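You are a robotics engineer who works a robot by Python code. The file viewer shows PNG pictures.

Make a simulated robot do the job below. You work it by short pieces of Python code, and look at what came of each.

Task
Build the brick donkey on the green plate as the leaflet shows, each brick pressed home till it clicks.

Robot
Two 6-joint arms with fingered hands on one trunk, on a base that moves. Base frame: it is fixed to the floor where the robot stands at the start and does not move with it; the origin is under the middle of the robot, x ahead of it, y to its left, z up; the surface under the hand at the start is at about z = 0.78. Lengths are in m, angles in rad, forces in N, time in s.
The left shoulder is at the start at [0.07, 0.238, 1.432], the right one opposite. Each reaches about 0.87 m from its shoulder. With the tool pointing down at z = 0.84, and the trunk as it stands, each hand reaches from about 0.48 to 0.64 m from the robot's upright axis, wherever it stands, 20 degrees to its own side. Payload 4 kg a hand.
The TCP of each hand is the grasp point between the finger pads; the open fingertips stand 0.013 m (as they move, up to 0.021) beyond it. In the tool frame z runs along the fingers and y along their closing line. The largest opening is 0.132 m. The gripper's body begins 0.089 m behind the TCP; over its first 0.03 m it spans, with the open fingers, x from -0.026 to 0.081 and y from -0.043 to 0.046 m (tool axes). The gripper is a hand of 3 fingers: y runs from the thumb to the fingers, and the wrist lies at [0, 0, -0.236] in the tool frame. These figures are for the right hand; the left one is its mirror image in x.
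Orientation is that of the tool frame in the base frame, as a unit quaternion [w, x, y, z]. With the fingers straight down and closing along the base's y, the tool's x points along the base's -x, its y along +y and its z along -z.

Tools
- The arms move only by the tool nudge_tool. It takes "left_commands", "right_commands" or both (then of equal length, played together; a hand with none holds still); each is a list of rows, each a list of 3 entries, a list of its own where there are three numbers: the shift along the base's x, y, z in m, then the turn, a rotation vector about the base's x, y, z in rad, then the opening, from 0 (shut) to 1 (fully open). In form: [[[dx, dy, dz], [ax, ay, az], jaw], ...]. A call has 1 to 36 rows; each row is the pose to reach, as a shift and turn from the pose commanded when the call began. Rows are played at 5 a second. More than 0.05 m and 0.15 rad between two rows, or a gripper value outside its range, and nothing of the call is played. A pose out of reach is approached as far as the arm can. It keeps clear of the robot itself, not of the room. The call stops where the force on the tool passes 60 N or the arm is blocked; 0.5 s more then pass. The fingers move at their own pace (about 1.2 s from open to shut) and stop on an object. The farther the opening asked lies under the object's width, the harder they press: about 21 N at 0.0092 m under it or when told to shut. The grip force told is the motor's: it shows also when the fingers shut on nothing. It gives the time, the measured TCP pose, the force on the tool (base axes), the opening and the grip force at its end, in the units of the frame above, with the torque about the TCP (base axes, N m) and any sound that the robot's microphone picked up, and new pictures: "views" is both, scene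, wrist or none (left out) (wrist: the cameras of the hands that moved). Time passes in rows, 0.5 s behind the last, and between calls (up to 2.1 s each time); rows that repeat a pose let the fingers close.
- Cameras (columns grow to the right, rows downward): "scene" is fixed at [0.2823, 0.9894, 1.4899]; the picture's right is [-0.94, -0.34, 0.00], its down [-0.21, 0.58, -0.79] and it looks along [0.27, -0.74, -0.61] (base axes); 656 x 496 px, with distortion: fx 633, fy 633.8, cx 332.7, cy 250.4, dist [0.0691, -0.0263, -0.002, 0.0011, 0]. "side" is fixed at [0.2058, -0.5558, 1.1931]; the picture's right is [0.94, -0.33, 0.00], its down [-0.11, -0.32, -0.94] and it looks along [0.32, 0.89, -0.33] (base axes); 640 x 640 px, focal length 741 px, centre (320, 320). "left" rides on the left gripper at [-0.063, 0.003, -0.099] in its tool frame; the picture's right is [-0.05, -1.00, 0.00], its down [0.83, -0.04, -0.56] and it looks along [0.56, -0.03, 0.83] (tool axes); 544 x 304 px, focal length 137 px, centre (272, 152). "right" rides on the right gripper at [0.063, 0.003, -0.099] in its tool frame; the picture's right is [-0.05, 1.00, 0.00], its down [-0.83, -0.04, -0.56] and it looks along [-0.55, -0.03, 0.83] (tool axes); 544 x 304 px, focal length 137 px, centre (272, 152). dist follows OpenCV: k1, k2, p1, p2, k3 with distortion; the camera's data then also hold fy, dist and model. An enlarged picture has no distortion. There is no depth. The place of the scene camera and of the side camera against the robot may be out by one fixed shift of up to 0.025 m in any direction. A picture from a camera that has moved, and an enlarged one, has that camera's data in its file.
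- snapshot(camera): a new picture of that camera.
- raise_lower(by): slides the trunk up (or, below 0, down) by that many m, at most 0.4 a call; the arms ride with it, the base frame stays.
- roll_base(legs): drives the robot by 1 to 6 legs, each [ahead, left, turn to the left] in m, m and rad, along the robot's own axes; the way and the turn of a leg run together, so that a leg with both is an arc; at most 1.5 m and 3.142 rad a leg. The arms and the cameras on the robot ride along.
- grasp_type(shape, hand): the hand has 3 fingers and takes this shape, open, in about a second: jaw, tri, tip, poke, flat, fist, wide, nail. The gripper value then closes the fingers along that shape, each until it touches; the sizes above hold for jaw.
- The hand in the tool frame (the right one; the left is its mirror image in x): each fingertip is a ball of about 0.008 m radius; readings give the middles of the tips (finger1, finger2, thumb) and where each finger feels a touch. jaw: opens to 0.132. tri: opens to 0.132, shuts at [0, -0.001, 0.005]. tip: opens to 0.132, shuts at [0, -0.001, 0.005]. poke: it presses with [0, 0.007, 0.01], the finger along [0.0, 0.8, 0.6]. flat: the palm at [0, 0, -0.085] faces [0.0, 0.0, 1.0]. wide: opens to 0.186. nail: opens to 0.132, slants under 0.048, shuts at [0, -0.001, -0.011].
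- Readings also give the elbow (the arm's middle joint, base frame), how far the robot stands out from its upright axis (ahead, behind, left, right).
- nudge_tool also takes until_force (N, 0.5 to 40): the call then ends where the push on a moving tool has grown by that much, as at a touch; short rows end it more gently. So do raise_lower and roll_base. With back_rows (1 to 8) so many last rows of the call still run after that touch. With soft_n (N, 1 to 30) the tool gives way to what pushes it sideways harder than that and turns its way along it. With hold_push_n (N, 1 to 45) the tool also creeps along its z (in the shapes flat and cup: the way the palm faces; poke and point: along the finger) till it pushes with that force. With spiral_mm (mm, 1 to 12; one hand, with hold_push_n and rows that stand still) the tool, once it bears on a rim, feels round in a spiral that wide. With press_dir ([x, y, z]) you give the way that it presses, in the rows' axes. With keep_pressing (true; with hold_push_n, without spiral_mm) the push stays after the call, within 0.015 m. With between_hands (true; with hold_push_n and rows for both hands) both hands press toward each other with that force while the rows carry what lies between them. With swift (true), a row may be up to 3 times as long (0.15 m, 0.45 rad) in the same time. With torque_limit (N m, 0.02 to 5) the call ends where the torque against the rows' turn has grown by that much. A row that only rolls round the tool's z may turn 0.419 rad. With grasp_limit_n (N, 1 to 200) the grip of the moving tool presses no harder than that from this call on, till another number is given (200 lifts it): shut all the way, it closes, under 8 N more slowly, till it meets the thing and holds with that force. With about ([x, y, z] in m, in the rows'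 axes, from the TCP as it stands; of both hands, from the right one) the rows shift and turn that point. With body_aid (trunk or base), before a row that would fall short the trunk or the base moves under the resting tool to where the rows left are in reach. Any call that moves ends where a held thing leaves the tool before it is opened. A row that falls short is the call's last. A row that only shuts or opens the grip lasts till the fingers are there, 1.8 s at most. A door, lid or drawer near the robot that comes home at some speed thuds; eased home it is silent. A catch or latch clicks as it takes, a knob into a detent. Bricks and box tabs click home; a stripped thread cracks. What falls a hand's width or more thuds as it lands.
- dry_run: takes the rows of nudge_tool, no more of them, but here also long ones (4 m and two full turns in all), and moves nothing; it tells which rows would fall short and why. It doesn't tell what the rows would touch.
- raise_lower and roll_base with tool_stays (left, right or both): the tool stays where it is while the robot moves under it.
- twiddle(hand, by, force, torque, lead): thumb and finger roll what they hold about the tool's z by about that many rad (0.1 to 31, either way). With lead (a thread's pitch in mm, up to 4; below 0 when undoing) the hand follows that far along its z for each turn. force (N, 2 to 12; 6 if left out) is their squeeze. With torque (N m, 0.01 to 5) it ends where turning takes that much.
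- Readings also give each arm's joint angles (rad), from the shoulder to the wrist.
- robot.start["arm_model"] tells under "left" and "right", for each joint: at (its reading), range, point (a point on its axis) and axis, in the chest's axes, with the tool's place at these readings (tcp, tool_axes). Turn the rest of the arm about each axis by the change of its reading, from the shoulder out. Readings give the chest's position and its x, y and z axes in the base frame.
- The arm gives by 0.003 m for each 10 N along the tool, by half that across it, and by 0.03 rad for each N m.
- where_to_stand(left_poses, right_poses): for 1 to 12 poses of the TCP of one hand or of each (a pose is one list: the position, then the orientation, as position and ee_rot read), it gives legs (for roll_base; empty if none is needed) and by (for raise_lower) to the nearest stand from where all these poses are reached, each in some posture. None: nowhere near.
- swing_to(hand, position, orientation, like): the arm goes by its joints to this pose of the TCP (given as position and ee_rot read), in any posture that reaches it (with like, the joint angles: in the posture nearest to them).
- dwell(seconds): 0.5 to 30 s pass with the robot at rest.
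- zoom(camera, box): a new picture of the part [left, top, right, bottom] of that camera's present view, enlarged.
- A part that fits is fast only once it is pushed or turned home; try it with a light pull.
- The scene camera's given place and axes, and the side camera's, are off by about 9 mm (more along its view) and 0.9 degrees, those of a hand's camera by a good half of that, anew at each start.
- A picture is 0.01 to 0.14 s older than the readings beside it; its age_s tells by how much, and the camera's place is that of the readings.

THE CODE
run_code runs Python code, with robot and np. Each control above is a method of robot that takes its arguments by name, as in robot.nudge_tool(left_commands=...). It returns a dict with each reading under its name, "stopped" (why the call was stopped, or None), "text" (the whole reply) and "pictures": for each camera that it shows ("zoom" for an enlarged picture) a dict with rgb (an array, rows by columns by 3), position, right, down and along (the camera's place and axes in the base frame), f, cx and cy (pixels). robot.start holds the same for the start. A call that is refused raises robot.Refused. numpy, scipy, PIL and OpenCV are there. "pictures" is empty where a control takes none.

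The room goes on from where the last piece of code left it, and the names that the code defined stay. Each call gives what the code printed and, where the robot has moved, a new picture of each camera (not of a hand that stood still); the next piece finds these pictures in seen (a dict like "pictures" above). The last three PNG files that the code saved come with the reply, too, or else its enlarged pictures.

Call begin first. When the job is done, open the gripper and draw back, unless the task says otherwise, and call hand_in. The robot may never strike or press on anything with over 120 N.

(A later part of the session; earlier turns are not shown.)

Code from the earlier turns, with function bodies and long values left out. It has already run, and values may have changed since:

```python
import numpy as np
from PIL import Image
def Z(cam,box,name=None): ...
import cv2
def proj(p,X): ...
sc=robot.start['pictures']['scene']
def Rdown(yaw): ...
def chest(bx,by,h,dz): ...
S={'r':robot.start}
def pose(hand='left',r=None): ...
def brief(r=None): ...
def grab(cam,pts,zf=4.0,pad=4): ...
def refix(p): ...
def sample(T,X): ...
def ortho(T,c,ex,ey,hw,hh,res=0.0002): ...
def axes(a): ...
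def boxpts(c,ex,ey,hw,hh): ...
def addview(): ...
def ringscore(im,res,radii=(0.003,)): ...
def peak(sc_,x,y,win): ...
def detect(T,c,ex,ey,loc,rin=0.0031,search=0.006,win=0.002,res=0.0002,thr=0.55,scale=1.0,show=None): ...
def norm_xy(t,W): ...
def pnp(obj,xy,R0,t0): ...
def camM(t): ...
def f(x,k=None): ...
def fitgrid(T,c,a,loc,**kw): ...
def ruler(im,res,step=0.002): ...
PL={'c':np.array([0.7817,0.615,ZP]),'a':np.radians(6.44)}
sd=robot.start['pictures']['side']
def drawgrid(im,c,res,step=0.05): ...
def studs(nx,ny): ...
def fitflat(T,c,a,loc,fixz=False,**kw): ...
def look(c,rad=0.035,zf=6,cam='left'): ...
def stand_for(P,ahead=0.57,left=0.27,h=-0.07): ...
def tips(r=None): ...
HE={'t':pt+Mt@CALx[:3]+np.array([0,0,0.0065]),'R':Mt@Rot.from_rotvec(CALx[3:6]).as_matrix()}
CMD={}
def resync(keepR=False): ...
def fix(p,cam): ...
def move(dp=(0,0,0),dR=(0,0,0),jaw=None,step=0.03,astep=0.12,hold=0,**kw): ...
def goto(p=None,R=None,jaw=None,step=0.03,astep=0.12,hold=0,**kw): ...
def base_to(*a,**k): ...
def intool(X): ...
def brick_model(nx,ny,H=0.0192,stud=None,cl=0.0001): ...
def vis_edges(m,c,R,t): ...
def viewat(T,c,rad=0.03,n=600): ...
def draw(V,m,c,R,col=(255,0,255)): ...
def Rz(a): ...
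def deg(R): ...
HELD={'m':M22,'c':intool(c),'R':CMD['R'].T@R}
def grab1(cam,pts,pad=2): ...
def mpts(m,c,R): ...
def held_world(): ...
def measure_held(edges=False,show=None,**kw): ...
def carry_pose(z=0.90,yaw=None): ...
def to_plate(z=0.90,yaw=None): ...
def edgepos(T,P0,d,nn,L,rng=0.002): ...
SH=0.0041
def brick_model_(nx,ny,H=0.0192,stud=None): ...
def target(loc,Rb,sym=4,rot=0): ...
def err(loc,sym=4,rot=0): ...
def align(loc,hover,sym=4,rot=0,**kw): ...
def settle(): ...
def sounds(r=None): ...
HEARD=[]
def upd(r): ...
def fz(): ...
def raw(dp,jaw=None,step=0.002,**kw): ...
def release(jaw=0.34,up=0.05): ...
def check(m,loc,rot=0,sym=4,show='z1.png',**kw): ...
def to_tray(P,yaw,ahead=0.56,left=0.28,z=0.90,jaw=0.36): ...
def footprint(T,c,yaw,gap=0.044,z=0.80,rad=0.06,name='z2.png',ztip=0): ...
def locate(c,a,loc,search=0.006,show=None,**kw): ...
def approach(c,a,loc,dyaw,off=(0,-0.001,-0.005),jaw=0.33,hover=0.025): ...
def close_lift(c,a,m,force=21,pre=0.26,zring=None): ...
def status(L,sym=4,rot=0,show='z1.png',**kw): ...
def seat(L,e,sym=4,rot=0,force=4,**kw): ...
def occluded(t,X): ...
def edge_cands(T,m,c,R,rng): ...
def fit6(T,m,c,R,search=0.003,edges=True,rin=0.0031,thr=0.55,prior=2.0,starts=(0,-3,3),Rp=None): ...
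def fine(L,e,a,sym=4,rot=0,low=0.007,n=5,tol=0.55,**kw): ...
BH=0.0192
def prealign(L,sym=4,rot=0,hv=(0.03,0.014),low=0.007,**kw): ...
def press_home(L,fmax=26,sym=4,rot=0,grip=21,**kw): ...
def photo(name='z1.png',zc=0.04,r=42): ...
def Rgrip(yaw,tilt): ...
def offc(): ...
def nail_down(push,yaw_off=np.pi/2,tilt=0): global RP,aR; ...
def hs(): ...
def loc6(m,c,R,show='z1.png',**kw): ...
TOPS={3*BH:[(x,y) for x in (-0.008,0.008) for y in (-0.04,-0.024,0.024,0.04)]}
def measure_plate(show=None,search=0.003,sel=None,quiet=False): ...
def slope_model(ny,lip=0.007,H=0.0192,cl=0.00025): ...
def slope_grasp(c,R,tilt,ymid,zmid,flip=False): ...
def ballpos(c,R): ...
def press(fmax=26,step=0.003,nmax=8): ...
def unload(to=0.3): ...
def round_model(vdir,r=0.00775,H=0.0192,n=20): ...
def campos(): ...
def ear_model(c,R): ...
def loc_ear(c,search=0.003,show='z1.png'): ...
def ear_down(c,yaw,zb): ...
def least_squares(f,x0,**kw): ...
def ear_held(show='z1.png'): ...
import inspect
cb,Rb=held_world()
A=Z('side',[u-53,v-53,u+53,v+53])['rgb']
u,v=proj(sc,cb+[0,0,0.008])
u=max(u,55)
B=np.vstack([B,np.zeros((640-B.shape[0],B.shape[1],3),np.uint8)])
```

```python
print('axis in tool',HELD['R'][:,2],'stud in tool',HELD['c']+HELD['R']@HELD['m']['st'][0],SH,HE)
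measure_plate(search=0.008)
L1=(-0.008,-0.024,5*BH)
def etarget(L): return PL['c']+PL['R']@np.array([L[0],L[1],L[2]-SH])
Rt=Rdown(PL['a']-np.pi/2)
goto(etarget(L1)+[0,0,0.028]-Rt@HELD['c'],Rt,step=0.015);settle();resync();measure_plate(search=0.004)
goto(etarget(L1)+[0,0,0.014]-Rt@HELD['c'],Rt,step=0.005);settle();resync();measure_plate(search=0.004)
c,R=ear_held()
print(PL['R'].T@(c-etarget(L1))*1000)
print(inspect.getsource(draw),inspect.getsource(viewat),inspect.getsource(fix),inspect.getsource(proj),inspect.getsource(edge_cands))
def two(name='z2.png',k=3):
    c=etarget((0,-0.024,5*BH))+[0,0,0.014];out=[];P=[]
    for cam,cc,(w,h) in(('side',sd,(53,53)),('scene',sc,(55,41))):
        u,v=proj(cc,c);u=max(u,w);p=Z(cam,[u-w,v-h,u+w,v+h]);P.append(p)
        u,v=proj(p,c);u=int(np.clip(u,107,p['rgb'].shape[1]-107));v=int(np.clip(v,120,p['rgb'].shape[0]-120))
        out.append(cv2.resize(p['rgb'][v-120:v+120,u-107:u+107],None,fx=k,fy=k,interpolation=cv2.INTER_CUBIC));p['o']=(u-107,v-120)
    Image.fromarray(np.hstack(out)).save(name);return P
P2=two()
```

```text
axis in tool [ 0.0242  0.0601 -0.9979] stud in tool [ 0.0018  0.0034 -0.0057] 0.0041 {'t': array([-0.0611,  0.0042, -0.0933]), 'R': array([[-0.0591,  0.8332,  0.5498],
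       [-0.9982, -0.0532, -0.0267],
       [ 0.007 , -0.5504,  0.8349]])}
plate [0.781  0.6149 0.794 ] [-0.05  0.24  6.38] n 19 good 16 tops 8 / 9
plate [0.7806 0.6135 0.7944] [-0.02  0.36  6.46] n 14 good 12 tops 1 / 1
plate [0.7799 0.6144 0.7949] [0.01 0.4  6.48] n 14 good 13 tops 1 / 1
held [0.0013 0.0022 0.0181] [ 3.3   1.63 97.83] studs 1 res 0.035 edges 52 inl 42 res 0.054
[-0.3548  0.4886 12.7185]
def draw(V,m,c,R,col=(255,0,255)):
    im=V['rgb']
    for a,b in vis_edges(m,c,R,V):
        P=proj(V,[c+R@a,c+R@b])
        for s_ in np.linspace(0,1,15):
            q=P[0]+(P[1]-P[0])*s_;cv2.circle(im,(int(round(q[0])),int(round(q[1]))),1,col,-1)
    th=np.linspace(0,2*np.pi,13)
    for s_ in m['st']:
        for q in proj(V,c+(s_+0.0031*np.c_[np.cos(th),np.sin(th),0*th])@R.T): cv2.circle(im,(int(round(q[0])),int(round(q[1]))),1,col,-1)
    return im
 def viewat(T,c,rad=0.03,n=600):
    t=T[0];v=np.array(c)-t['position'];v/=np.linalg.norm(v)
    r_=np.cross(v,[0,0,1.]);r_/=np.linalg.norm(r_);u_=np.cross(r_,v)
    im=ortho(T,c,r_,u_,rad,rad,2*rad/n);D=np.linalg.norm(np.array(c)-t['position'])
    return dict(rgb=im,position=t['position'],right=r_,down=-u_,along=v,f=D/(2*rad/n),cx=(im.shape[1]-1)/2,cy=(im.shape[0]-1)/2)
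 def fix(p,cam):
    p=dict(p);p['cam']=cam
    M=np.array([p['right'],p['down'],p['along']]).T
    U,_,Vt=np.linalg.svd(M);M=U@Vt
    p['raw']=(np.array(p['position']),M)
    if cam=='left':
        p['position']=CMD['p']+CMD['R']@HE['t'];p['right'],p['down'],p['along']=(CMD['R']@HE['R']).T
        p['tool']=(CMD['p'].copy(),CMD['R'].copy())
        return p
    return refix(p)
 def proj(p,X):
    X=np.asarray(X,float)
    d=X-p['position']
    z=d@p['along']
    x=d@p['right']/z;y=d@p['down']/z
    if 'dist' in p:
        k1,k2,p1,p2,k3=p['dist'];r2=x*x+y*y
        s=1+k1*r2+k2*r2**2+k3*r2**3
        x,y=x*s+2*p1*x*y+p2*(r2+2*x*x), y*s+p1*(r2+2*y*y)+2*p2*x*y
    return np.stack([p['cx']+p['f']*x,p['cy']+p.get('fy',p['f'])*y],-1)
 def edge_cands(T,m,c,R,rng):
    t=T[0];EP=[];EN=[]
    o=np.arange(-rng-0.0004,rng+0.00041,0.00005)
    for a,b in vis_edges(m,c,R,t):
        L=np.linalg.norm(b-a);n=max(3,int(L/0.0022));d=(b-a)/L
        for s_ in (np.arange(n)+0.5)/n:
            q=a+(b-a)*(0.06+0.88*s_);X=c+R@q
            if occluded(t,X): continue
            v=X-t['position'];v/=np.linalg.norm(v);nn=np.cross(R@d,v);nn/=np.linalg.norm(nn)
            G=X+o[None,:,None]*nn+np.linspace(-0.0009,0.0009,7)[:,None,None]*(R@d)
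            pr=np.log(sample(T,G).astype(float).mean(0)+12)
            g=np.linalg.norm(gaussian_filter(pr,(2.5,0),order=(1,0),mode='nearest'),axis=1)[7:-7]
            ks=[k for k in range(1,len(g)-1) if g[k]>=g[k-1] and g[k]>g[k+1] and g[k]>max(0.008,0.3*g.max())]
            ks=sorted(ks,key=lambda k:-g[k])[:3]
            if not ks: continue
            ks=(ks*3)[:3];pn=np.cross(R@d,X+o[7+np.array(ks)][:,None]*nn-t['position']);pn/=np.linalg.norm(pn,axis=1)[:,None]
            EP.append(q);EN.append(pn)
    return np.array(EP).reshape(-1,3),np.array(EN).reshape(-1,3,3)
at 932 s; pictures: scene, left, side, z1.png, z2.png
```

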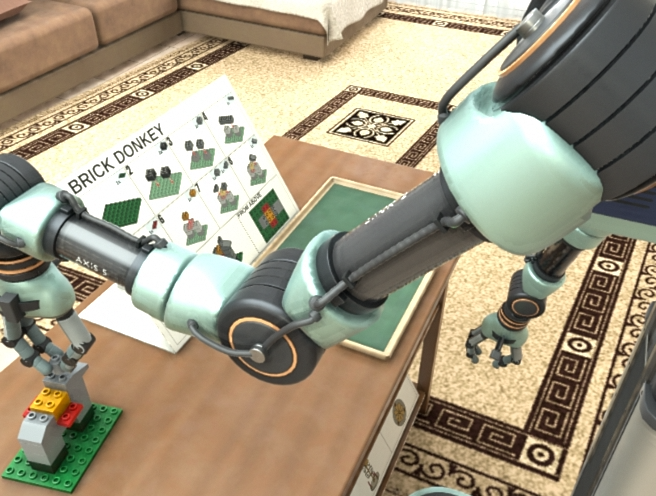

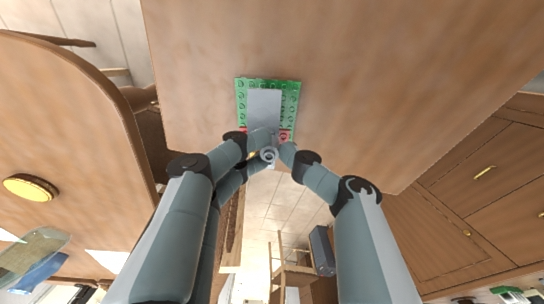

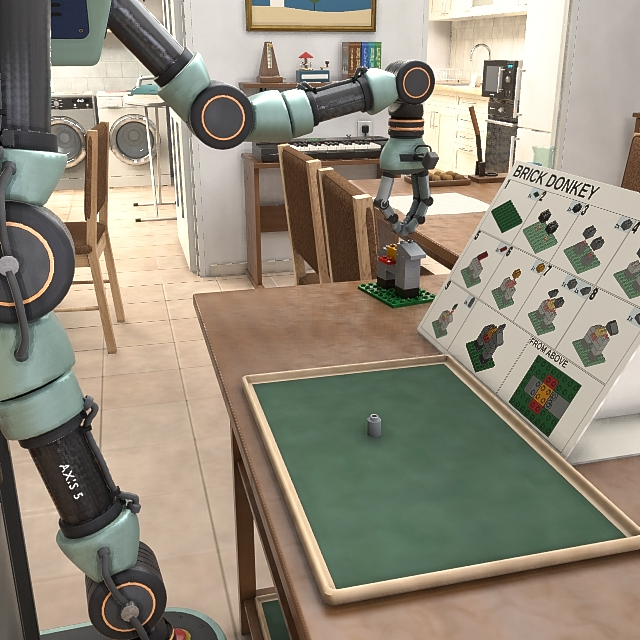

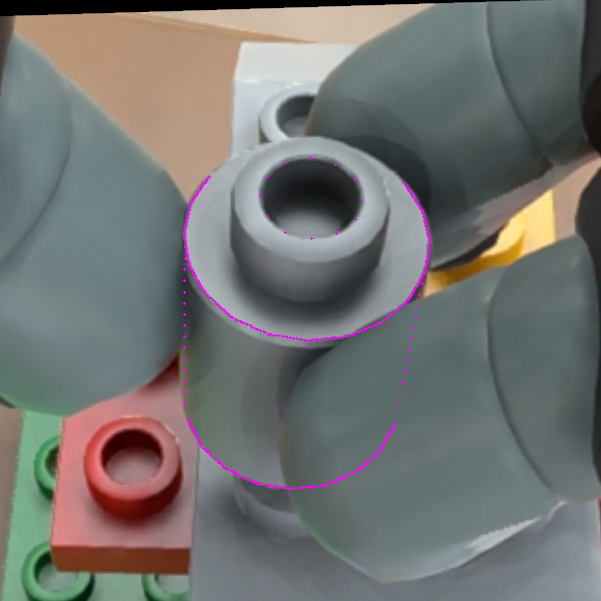

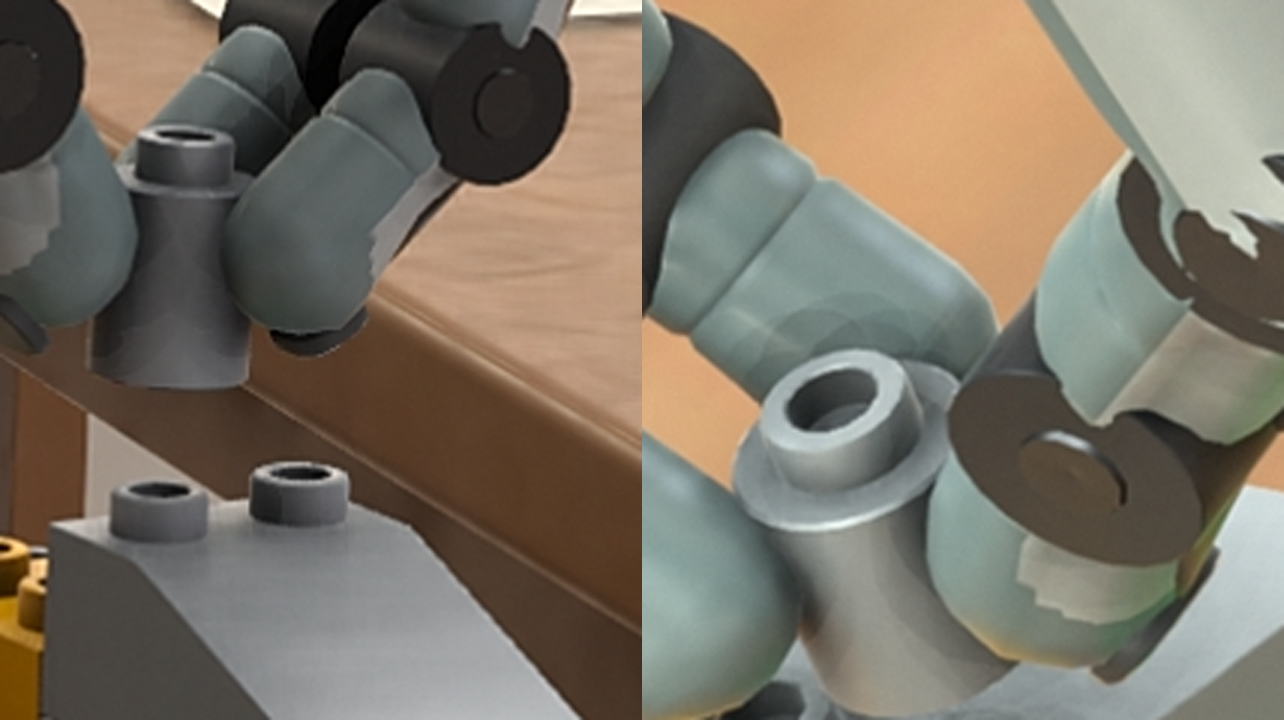

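```python
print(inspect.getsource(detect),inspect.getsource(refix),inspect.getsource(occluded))
def fixed_pic(cam,c):
    cc,(w,h)=(sd,(53,53)) if cam=='side' else (sc,(55,41))
    u,v=proj(cc,c);u=max(u,w);return fix(Z(cam,[u-w,v-h,u+w,v+h]),cam)
def circ(V,im,k,c,R,r,col=(255,0,255),n=24):
    th=np.linspace(0,2*np.pi,n+1)
    for q in proj(V,c+(r*np.c_[np.cos(th),np.sin(th),0*th])@R.T): cv2.circle(im,(int(round((q[0]+0.5)*k-0.5)),int(round((q[1]+0.5)*k-0.5))),1,col,-1)
cb,Rb=held_world();out=[]
for cam in('side','scene','left'):
    c0=etarget((0,-0.02,5*BH))+[0,0,0.008]
    V=fixed_pic(cam,c0) if cam!='left' else grab1('left',[c0+[0,0,0.025],c0-[0,0,0.02]],pad=10)[0]
    k=3 if cam!='left' else 2;im=cv2.resize(V['rgb'],None,fx=k,fy=k,interpolation=cv2.INTER_CUBIC)
    for z,v in TOPS.items():
        for x,y in v: circ(V,im,k,PL['c']+PL['R']@[x,y,z],PL['R'],0.0031,(0,255,0))
    circ(V,im,k,cb,Rb,0.00775);circ(V,im,k,cb+Rb[:,2]*0.0192,Rb,0.00775);circ(V,im,k,cb+Rb[:,2]*0.0233,Rb,0.0031)
    u,v=(proj(V,c0)*k).astype(int);u=int(np.clip(u,400,im.shape[1]-400));v=int(np.clip(v,450 if cam!='left' else 300,max(im.shape[0]-450,300)))
    Image.fromarray(im[max(v-450,0):v+450,u-400:u+400]).save('z%d.png'%(1+len(out)));out.append((V,u-400,max(v-450,0),k))
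print(CMD['p'],S['r']['left_position'],etarget(L1))
```

```text
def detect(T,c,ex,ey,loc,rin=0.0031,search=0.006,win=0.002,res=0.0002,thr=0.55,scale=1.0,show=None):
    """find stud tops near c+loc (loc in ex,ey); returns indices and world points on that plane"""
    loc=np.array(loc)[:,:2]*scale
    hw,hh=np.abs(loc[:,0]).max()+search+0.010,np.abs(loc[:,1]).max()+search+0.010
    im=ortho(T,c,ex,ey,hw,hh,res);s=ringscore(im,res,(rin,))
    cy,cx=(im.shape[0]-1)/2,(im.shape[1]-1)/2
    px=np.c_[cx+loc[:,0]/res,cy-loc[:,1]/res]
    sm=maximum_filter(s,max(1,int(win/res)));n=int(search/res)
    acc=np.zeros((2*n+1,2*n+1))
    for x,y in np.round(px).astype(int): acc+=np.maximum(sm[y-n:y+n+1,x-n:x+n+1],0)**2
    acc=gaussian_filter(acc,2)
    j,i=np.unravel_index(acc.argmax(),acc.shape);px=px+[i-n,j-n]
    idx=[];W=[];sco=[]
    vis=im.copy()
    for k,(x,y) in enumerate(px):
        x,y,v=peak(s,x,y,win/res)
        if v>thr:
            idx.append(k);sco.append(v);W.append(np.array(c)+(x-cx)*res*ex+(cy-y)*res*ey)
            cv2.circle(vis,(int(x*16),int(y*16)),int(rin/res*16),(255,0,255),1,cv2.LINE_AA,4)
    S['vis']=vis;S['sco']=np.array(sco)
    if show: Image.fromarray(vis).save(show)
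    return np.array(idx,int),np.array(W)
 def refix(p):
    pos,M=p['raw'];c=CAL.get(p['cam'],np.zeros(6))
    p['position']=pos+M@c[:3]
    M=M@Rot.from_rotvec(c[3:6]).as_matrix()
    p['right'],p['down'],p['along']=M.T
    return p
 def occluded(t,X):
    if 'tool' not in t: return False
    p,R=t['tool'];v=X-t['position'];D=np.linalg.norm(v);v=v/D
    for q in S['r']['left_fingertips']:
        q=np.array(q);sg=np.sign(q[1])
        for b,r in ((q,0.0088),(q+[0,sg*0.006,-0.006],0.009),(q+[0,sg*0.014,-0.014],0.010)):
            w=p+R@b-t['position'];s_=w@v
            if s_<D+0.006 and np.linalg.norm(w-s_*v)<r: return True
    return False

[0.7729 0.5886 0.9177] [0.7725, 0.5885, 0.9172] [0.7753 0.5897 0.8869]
at 932 s; pictures: z1.png, z2.png, z3.png
```

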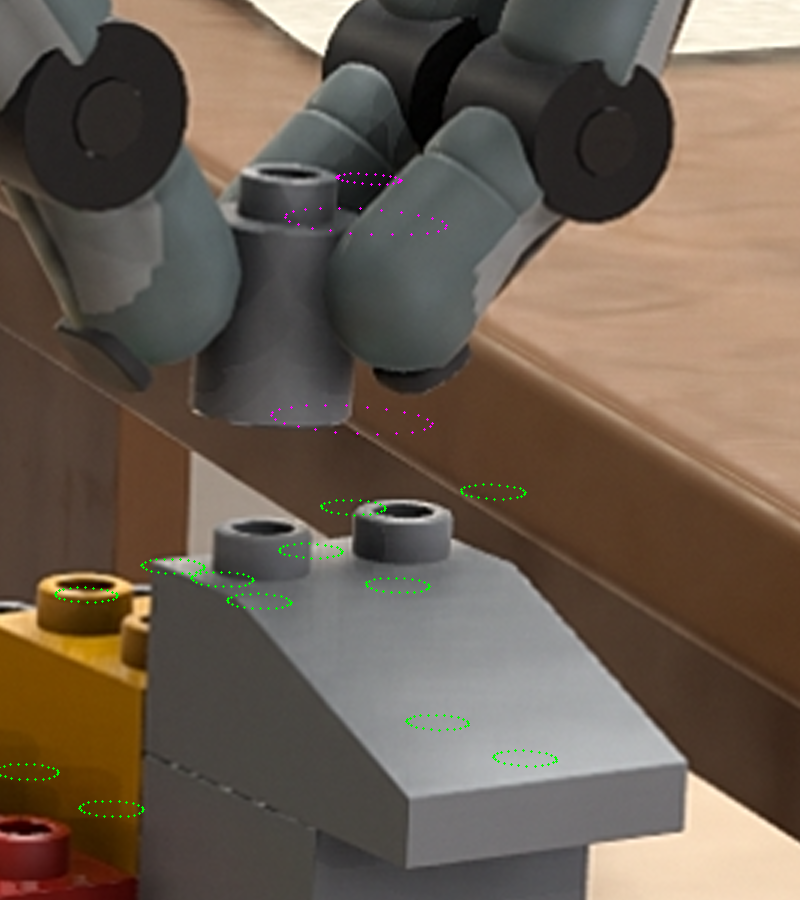

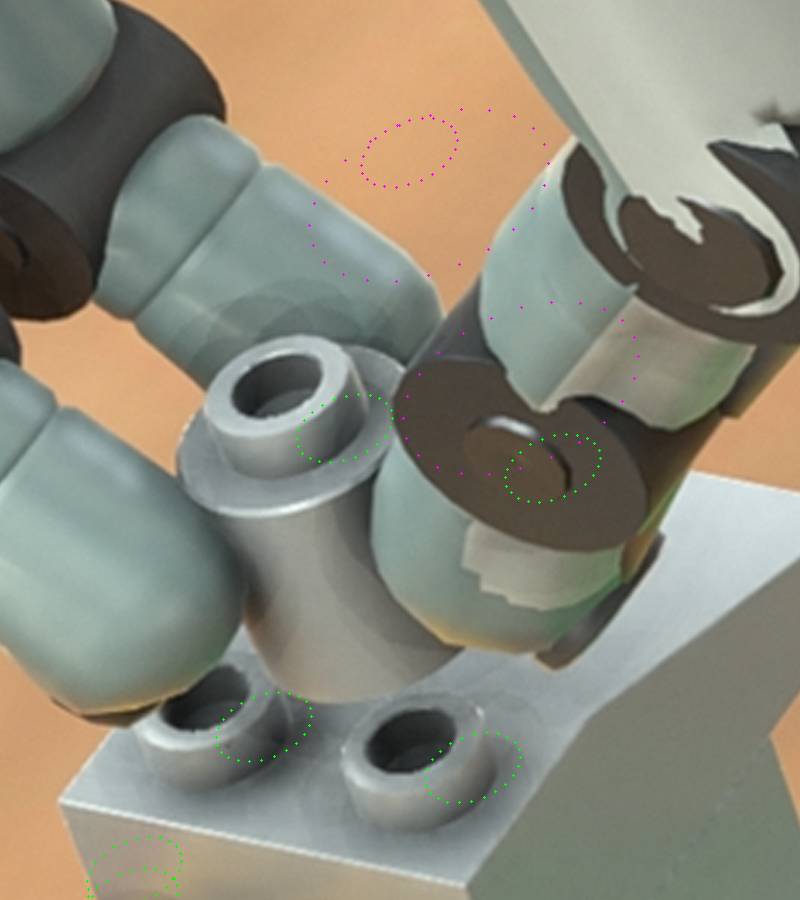

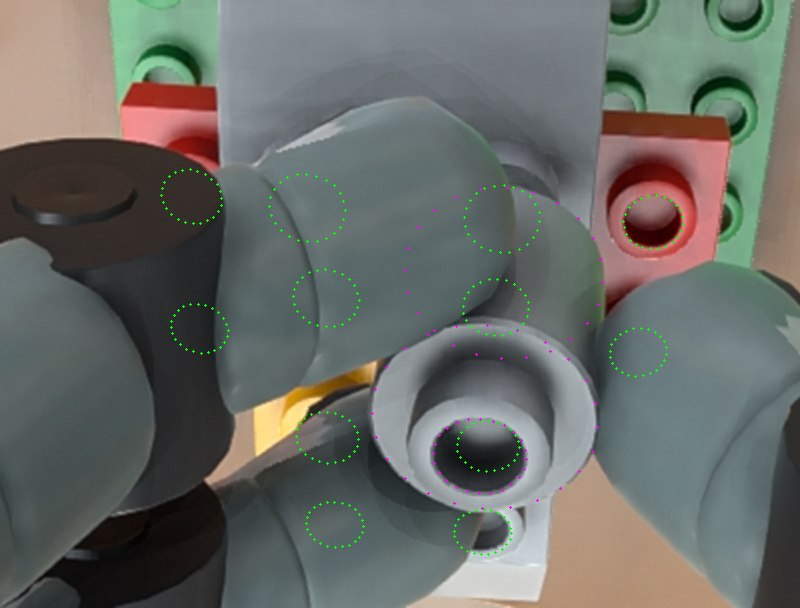

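```python
def pix(o,X):
    V,u0,v0,k=o;return (proj(V,X)+0.5)*k-0.5-[u0,v0]
A0=etarget(L1)+PL['R'][:,2]*SH;B0=etarget((0.008,-0.024,5*BH))+PL['R'][:,2]*SH
E0=cb+Rb[:,2]*0.0233
obs={0:[(263,527),(402,510),(288,173)],1:[(412,741),(205,698),(277,386)]}
def f(x,usehand):
    r=[]
    for i in(0,1):
        a,b,e=np.array(obs[i],float);bias=(a-pix(out[i],A0)+b-pix(out[i],B0))/2
        r+=list((pix(out[i],E0+x/1000)+bias-e)/(10.3,15.7)[i])
    if usehand: r+=list((pix(out[2],E0+x/1000)-pix(out[2],E0))/14)
    return np.array(r)
for uh in(0,1):
    s=least_squares(f,np.zeros(3),args=(uh,));print('shift plate axes',PL['R'].T@s.x,'res',s.fun,'stud in tool',intool(E0+s.x/1000),'bottom err',PL['R'].T@(cb+s.x/1000-etarget(L1))*1000)
print(PL['R'].T@(E0-campos())/np.linalg.norm(E0-campos()))
```

```text
shift plate axes [-0.2133 -1.505   2.5085] res [-0.196   0.1957 -0.1733 -0.2406] stud in tool [ 0.0005  0.0033 -0.0077] bottom err [-0.5681 -1.0163 15.2269]
shift plate axes [-0.1051 -1.6066  2.4155] res [-0.0516  0.2988 -0.1879 -0.2639  0.1124  0.125 ] stud in tool [ 0.0004  0.0034 -0.0076] bottom err [-0.4599 -1.118  15.134 ]
[-0.0008  0.5843 -0.8116]
at 932 s; pictures: none, as the robot has not moved
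```

```python
EAR={'rng':np.linalg.norm(E0+s.x/1000-campos())}
def ear_fit(show='z1.png'):
    # fit runs from its own (range-biased) last result; then slide along the ray to the triangulated range
    HELD['c']=EAR.get('c',HELD['c'])
    c,R=ear_held(show);EAR['c']=HELD['c'].copy()
    E=c+R[:,2]*0.0233;v=E-campos();D=np.linalg.norm(v);c=c+v/D*(EAR['rng']-D);HELD['c']=intool(c)
    print('  range fit-true %.1f'%((D-EAR['rng'])*1000),'c tool',HELD['c']);return c,R
def ear_err(L):
    c,R=held_world();e=PL['R'].T@(c-etarget(L))*1000;a=np.degrees(PL['R'].T@np.cross(PL['R'][:,2],R[:,2]))
    print('  err mm',e.round(2),'deg',a.round(2));return e,a
def ear_status(L):
    measure_plate();ear_fit();return ear_err(L)
def ear_step(L,e,a,low,g=0.6,ga=0.85):
    dR=-np.radians(PL['R']@(a*(np.abs(a)>0.6)))*ga
    cb,_=held_world();dp=PL['R']@np.array([-e[0]*g,-e[1]*g,low*1000-e[2]])/1000-np.cross(dR,cb-CMD['p'])
    move(dp,dR,step=0.004);settle();return ear_status(L)
ear_fit();e,a=ear_err(L1)
e,a=ear_step(L1,e,a,0.010,0.8)
e,a=ear_step(L1,e,a,0.007)
P2=two()
```

```text
held [0.0013 0.0022 0.0182] [ 3.29  1.74 97.33] studs 1 res 0.037 edges 51 inl 40 res 0.055
  range fit-true 3.1 c tool [-0.0004  0.0022  0.0157]
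  err mm [-0.35 -1.25 15.07] deg [-1.79  2.87 -0.  ]
plate [0.7795 0.6144 0.7949] [0.38 0.4  6.49] n 14 good 12 tops 1 / 1
held [0.0013 0.0022 0.0182] [ 0.93  0.17 95.73] studs 1 res 0.038 edges 51 inl 44 res 0.055
  range fit-true 3.0 c tool [-0.0004  0.0022  0.0157]
  err mm [ 0.28  0.41 10.24] deg [-0.53  0.53  0.  ]
plate [0.7799 0.6145 0.7947] [0.35 0.35 6.47] n 15 good 14 tops 2 / 2
held [0.0014 0.0022 0.0183] [ 0.94  0.29 96.17] studs 1 res 0.036 edges 51 inl 41 res 0.051
  range fit-true 3.2 c tool [-0.0005  0.0022  0.0157]
  err mm [-0.24  0.01  7.11] deg [-0.64  0.59 -0.  ]
at 934 s; pictures: scene, left, side, z1.png, z2.png
```

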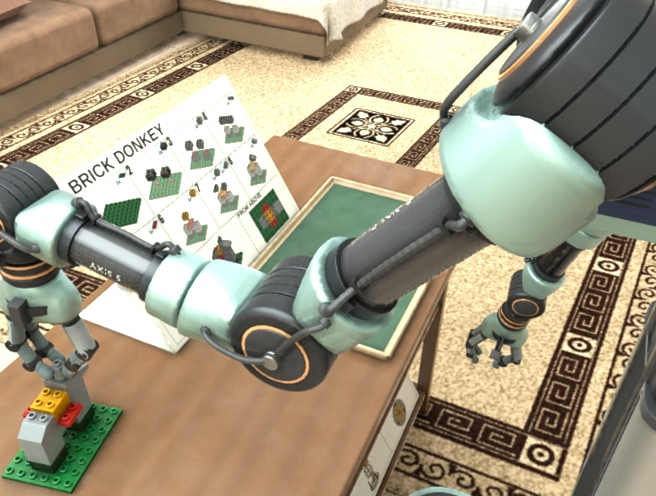

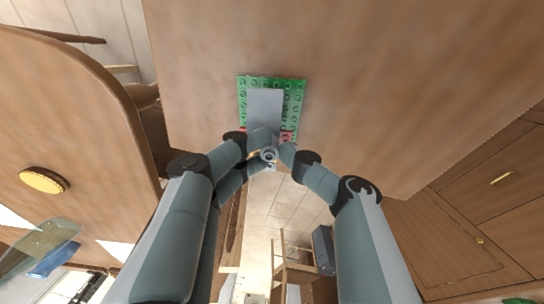

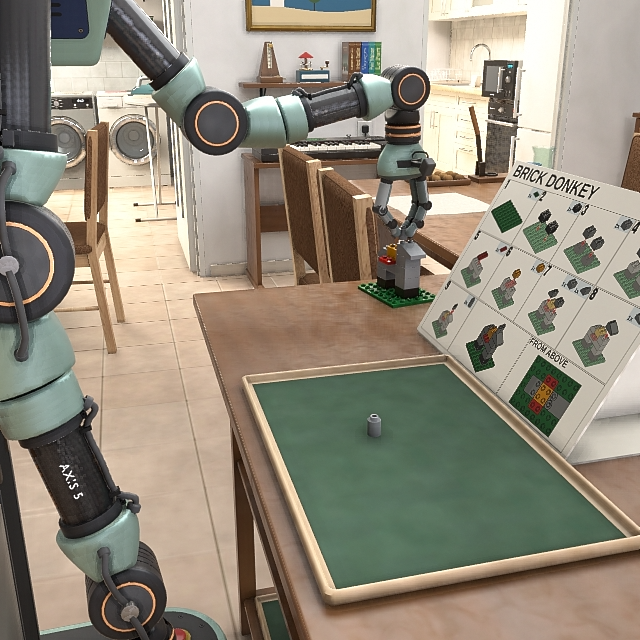

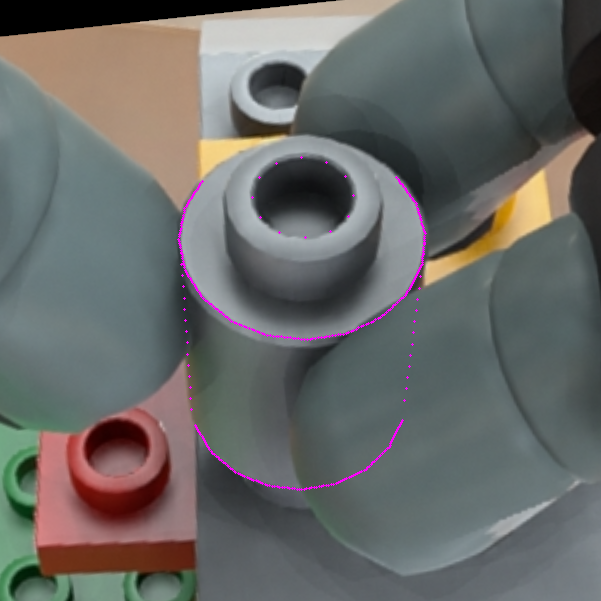

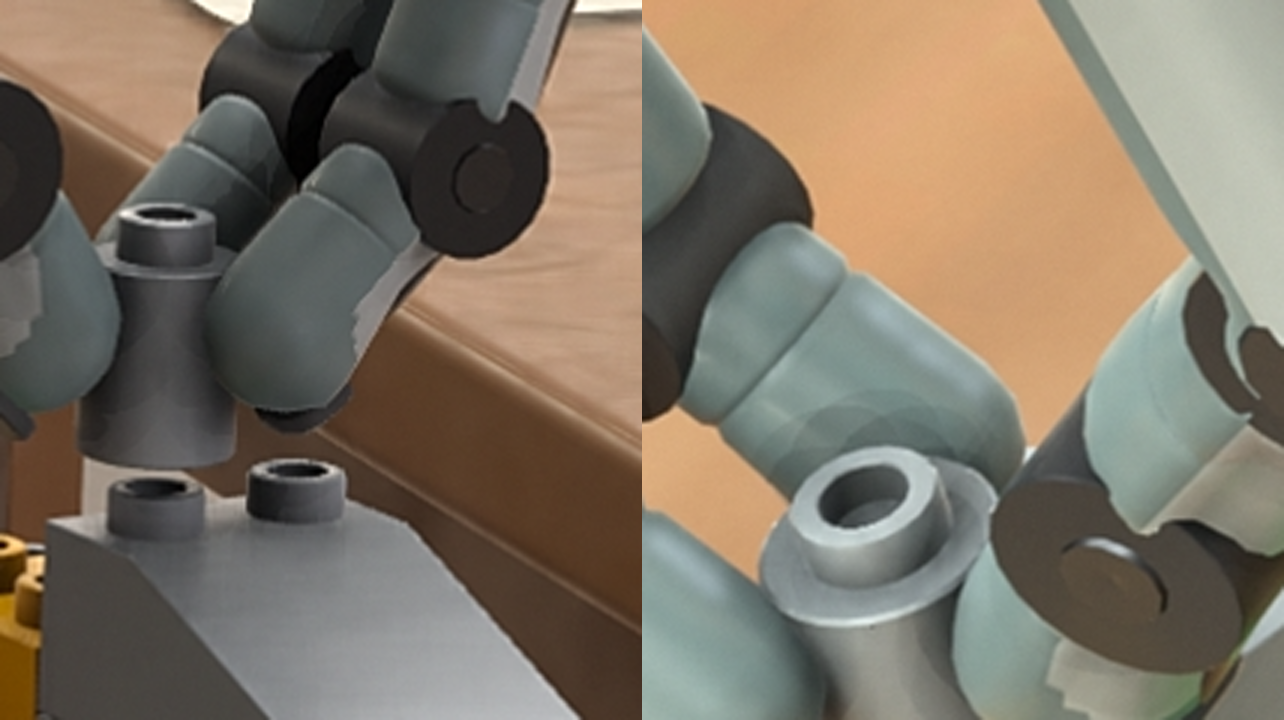

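```python
F0=fz();print('F0',F0)
move(PL['R']@np.array([0.1,0,-3.0])/1000,step=0.001);print(fz());e,a=ear_status(L1)
if np.hypot(e[0],e[1])<0.8:
    move(PL['R']@np.array([-e[0]*0.5,-e[1]*0.5,-e[2]+1.5])/1000,step=0.001,until_force=2.5);brief();print(fz());e,a=ear_status(L1)
P2=two()
```

```text
F0 [-0.11 -0.03  0.32]
[ 0.14 -0.2  -0.18]
plate [0.7802 0.6148 0.7951] [0.16 0.34 6.44] n 16 good 14 tops 1 / 1
held [0.0013 0.0022 0.0182] [ 0.85  0.37 95.35] studs 1 res 0.041 edges 51 inl 41 res 0.052
  range fit-true 3.1 c tool [-0.0005  0.0022  0.0157]
  err mm [-0.41 -0.64  3.63] deg [-0.52  0.52 -0.  ]
t 937.1 stop None p [0.7722 0.5894 0.9032] yaw -83.81 zax [ 0.0396  0.0262 -0.9989] F [0.1, -1.3, 1.3] T [0.0, -0.02, 0.0] gap 0.0065 grip 3.2
[ 0.16 -0.35  1.1 ]
plate [0.7802 0.6147 0.7945] [0.4  0.46 6.48] n 16 good 12 tops 1 / 1
held [0.0007 0.0023 0.0177] [ 0.14  2.23 93.33] studs 1 res 0.023 edges 49 inl 42 res 0.039
  range fit-true 2.8 c tool [-0.0009  0.0024  0.0155]
  err mm [-0.25 -0.28  2.47] deg [-2.61 -0.2   0.  ]
at 938 s; pictures: scene, left, side, z1.png, z2.png
```

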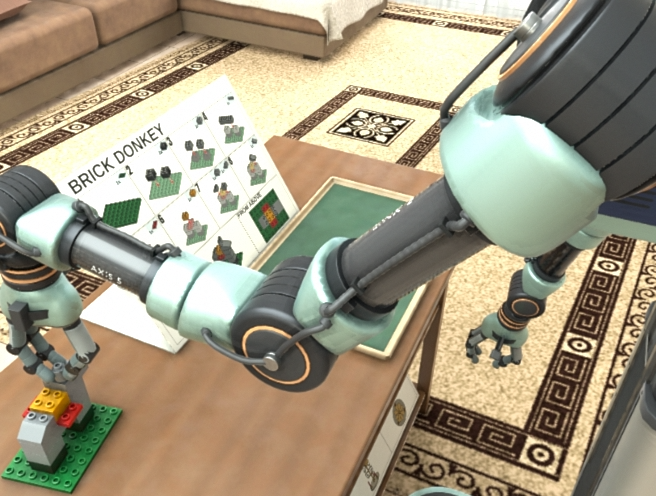

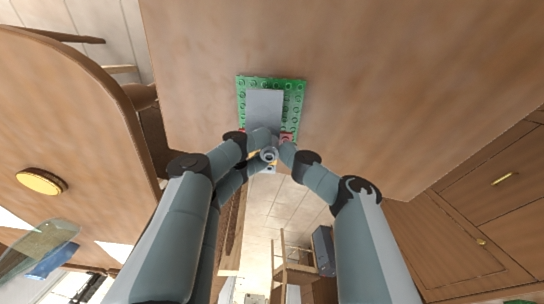

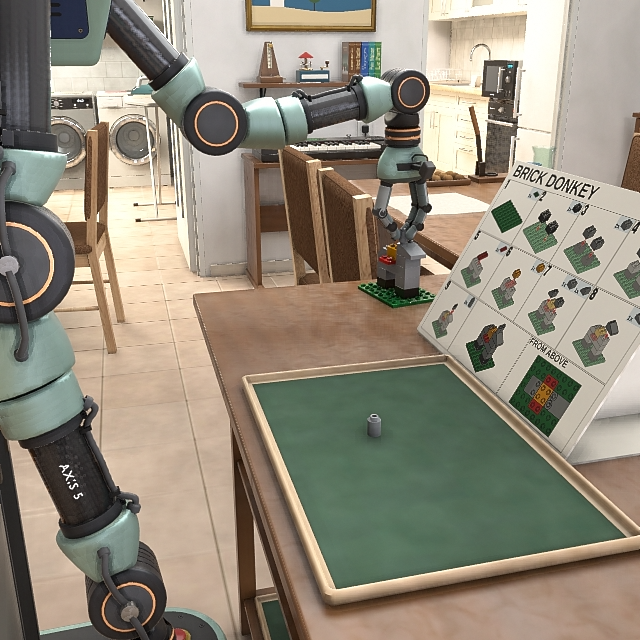

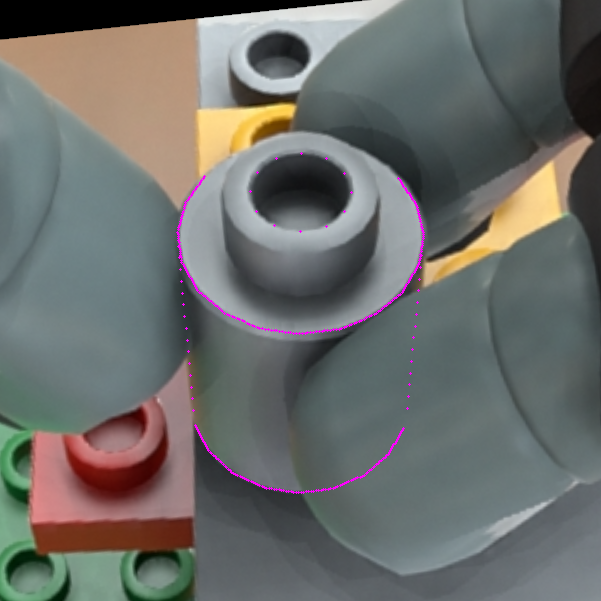

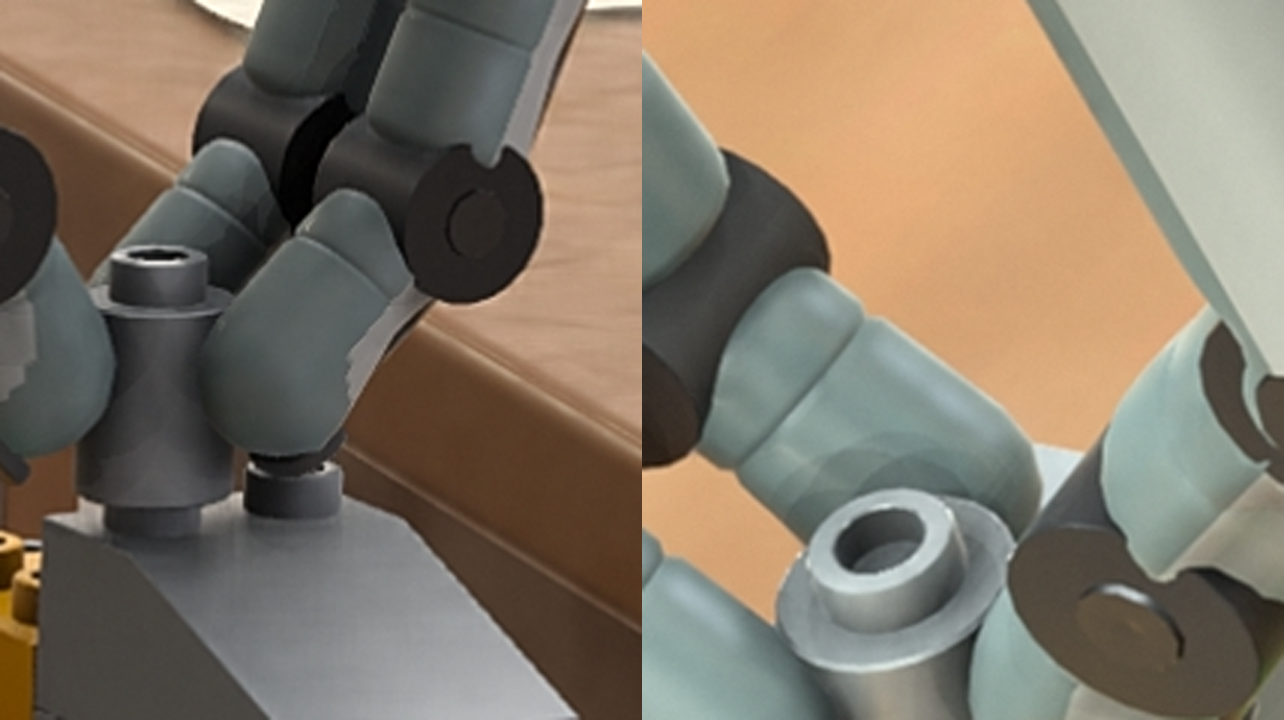

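```python
move(PL['R']@np.array([0.1,-0.7,-0.8])/1000,step=0.001,grasp_limit_n=6);brief();print(fz());e,a=ear_status(L1)
P2=two()
```

```text
t 938.4 stop None p [0.7729 0.5882 0.9036] yaw -83.65 zax [ 0.0396  0.0263 -0.9989] F [-0.7, 0.7, 2.1] T [0.0, 0.03, 0.02] gap 0.0056 grip 5.9
[-0.42  1.24  1.55]
plate [0.7799 0.6152 0.7941] [0.3  0.41 6.47] n 17 good 16 tops 1 / 1
held [0.0023 0.002  0.0183] [ 0.58 -2.47 96.64] studs 1 res 0.026 edges 46 inl 35 res 0.029
  range fit-true 3.0 c tool [0.0005 0.002  0.0158]
  err mm [-0.24 -0.19  1.68] deg [2.17 0.18 0.  ]
at 939 s; pictures: scene, side, z1.png, z2.png
```

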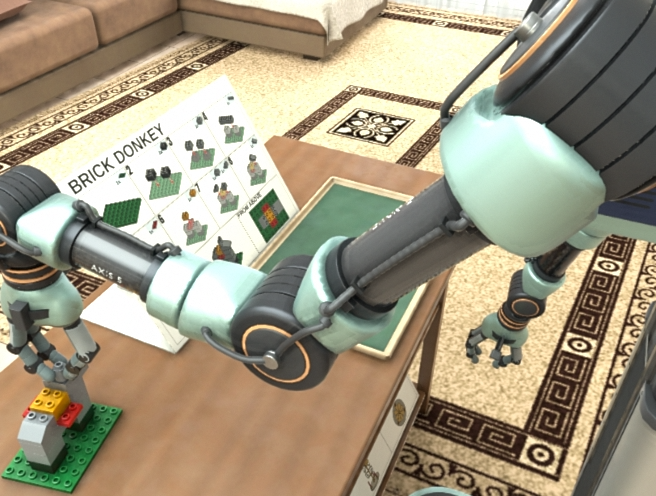

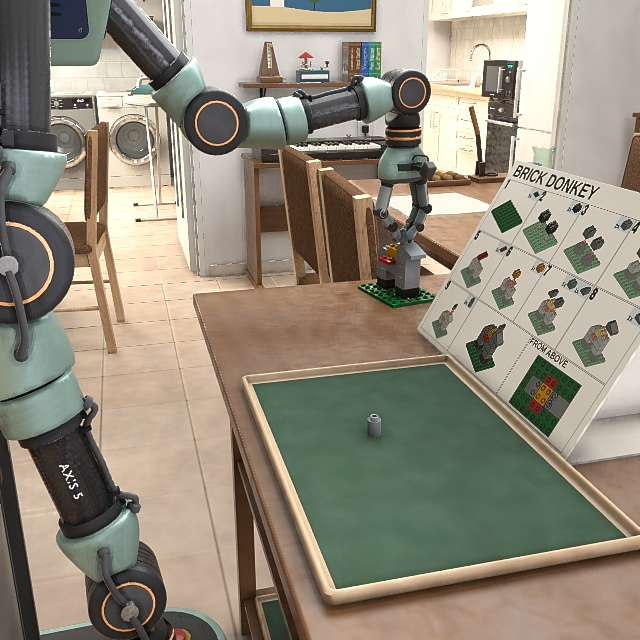

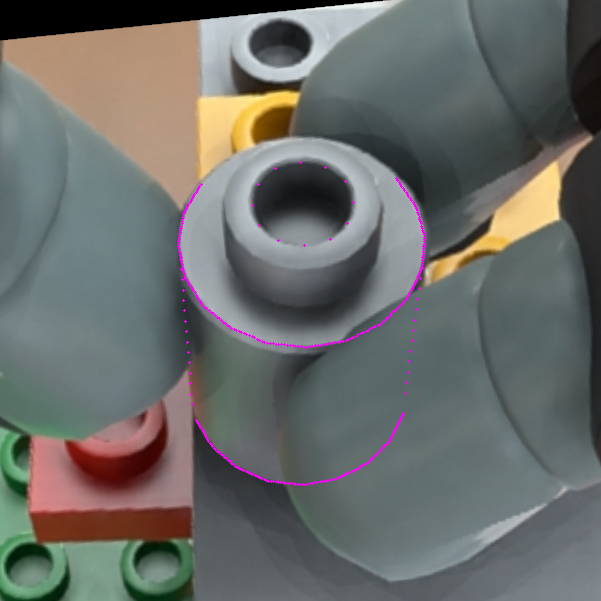

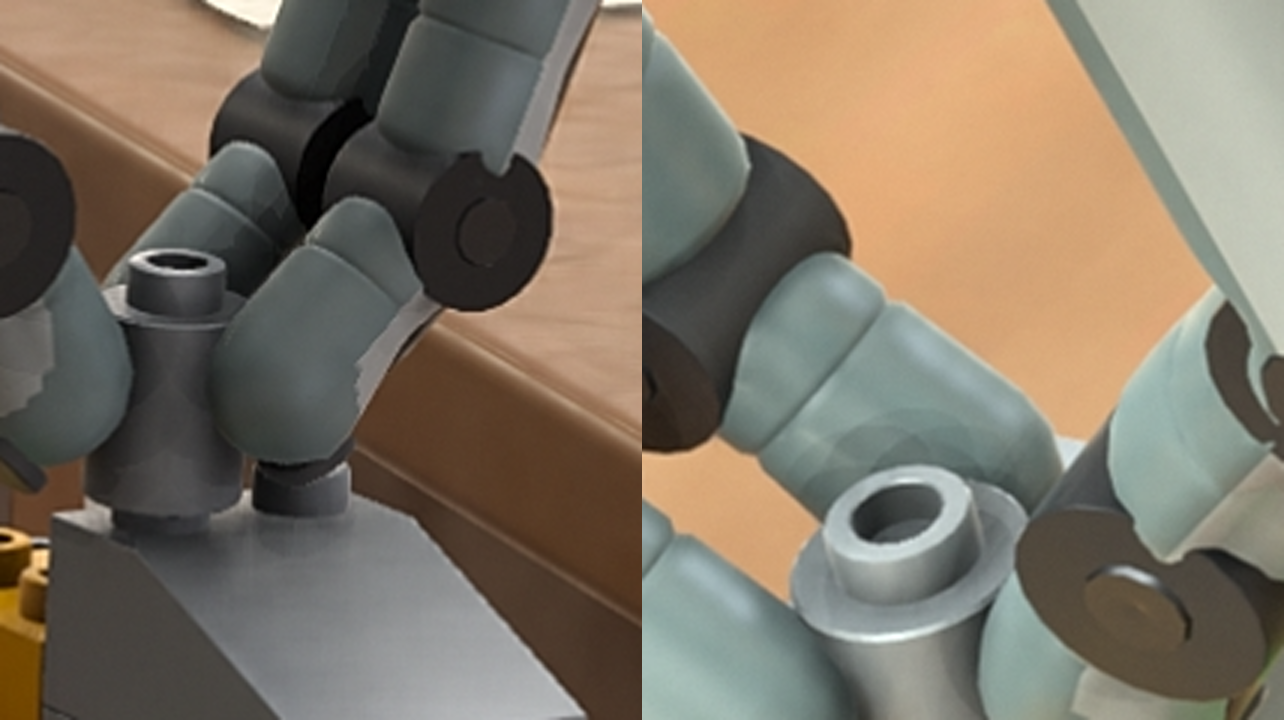

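```python
n0=len(HEARD)
move(PL['R']@np.array([-0.2,0.7,-1.5])/1000,step=0.001);brief();print(fz());e,a=ear_status(L1)
for i in range(4):
    if len(HEARD)>n0: break
    raw(PL['R']@np.array([-0.2-a[1]*0.2,a[0]*0.2,-1.5])/1000,step=0.001);F=fz();print('F',F);resync(keepR=True);e,a=ear_status(L1)
    if F[2]>7 or np.abs(a).max()>4: break
brief();P2=two()
```

```text
t 939.8 stop None p [0.7734 0.5878 0.9012] yaw -83.65 zax [ 0.0411  0.0249 -0.9988] F [0.3, -0.6, 2.8] T [-0.02, -0.04, 0.0] gap 0.0063 grip 6.3
[-0.58 -0.82  3.46]
plate [0.7797 0.6152 0.7936] [0.41 0.27 6.52] n 16 good 13 tops 1 / 1
held [0.0015 0.0022 0.0178] [ 1.47  0.26 95.65] studs 1 res 0.015 edges 46 inl 36 res 0.021
  range fit-true 2.8 c tool [-0.0002  0.0022  0.0155]
  err mm [ 0.15 -0.05  1.04] deg [-0.65  1.2   0.  ]
F [-0.15  0.06  3.63]
plate [0.7805 0.6146 0.7938] [0.43 0.51 6.5 ] n 17 good 14 tops 1 / 1
held [0.0016 0.0022 0.0179] [ 1.45 -0.06 94.76] studs 1 res 0.018 edges 46 inl 38 res 0.037
  range fit-true 2.9 c tool [-0.0001  0.0022  0.0155]
  err mm [-0.29  0.05  0.32] deg [-0.33  0.94 -0.  ]
>>> 942.1 heard: click
F [0.32 0.47 3.87]
plate [0.7795 0.6152 0.7935] [0.25 0.51 6.5 ] n 16 good 12 tops 1 / 1
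held [0.0017 0.0026 0.0178] [ 0.98  0.29 93.22] studs 1 res 0.013 edges 47 inl 41 res 0.042
  range fit-true 2.9 c tool [-0.      0.0026  0.0154]
  err mm [-0.28 -0.21 -1.13] deg [-0.49  0.48 -0.  ]
t 942.6 stop None p [0.7716 0.5899 0.8999] yaw -83.65 zax [ 0.0411  0.0249 -0.9988] F [0.5, 0.8, 4.4] T [-0.01, -0.04, -0.03] gap 0.0055 grip 5.9
at 943 s; pictures: scene, left, side, z1.png, z2.png
```

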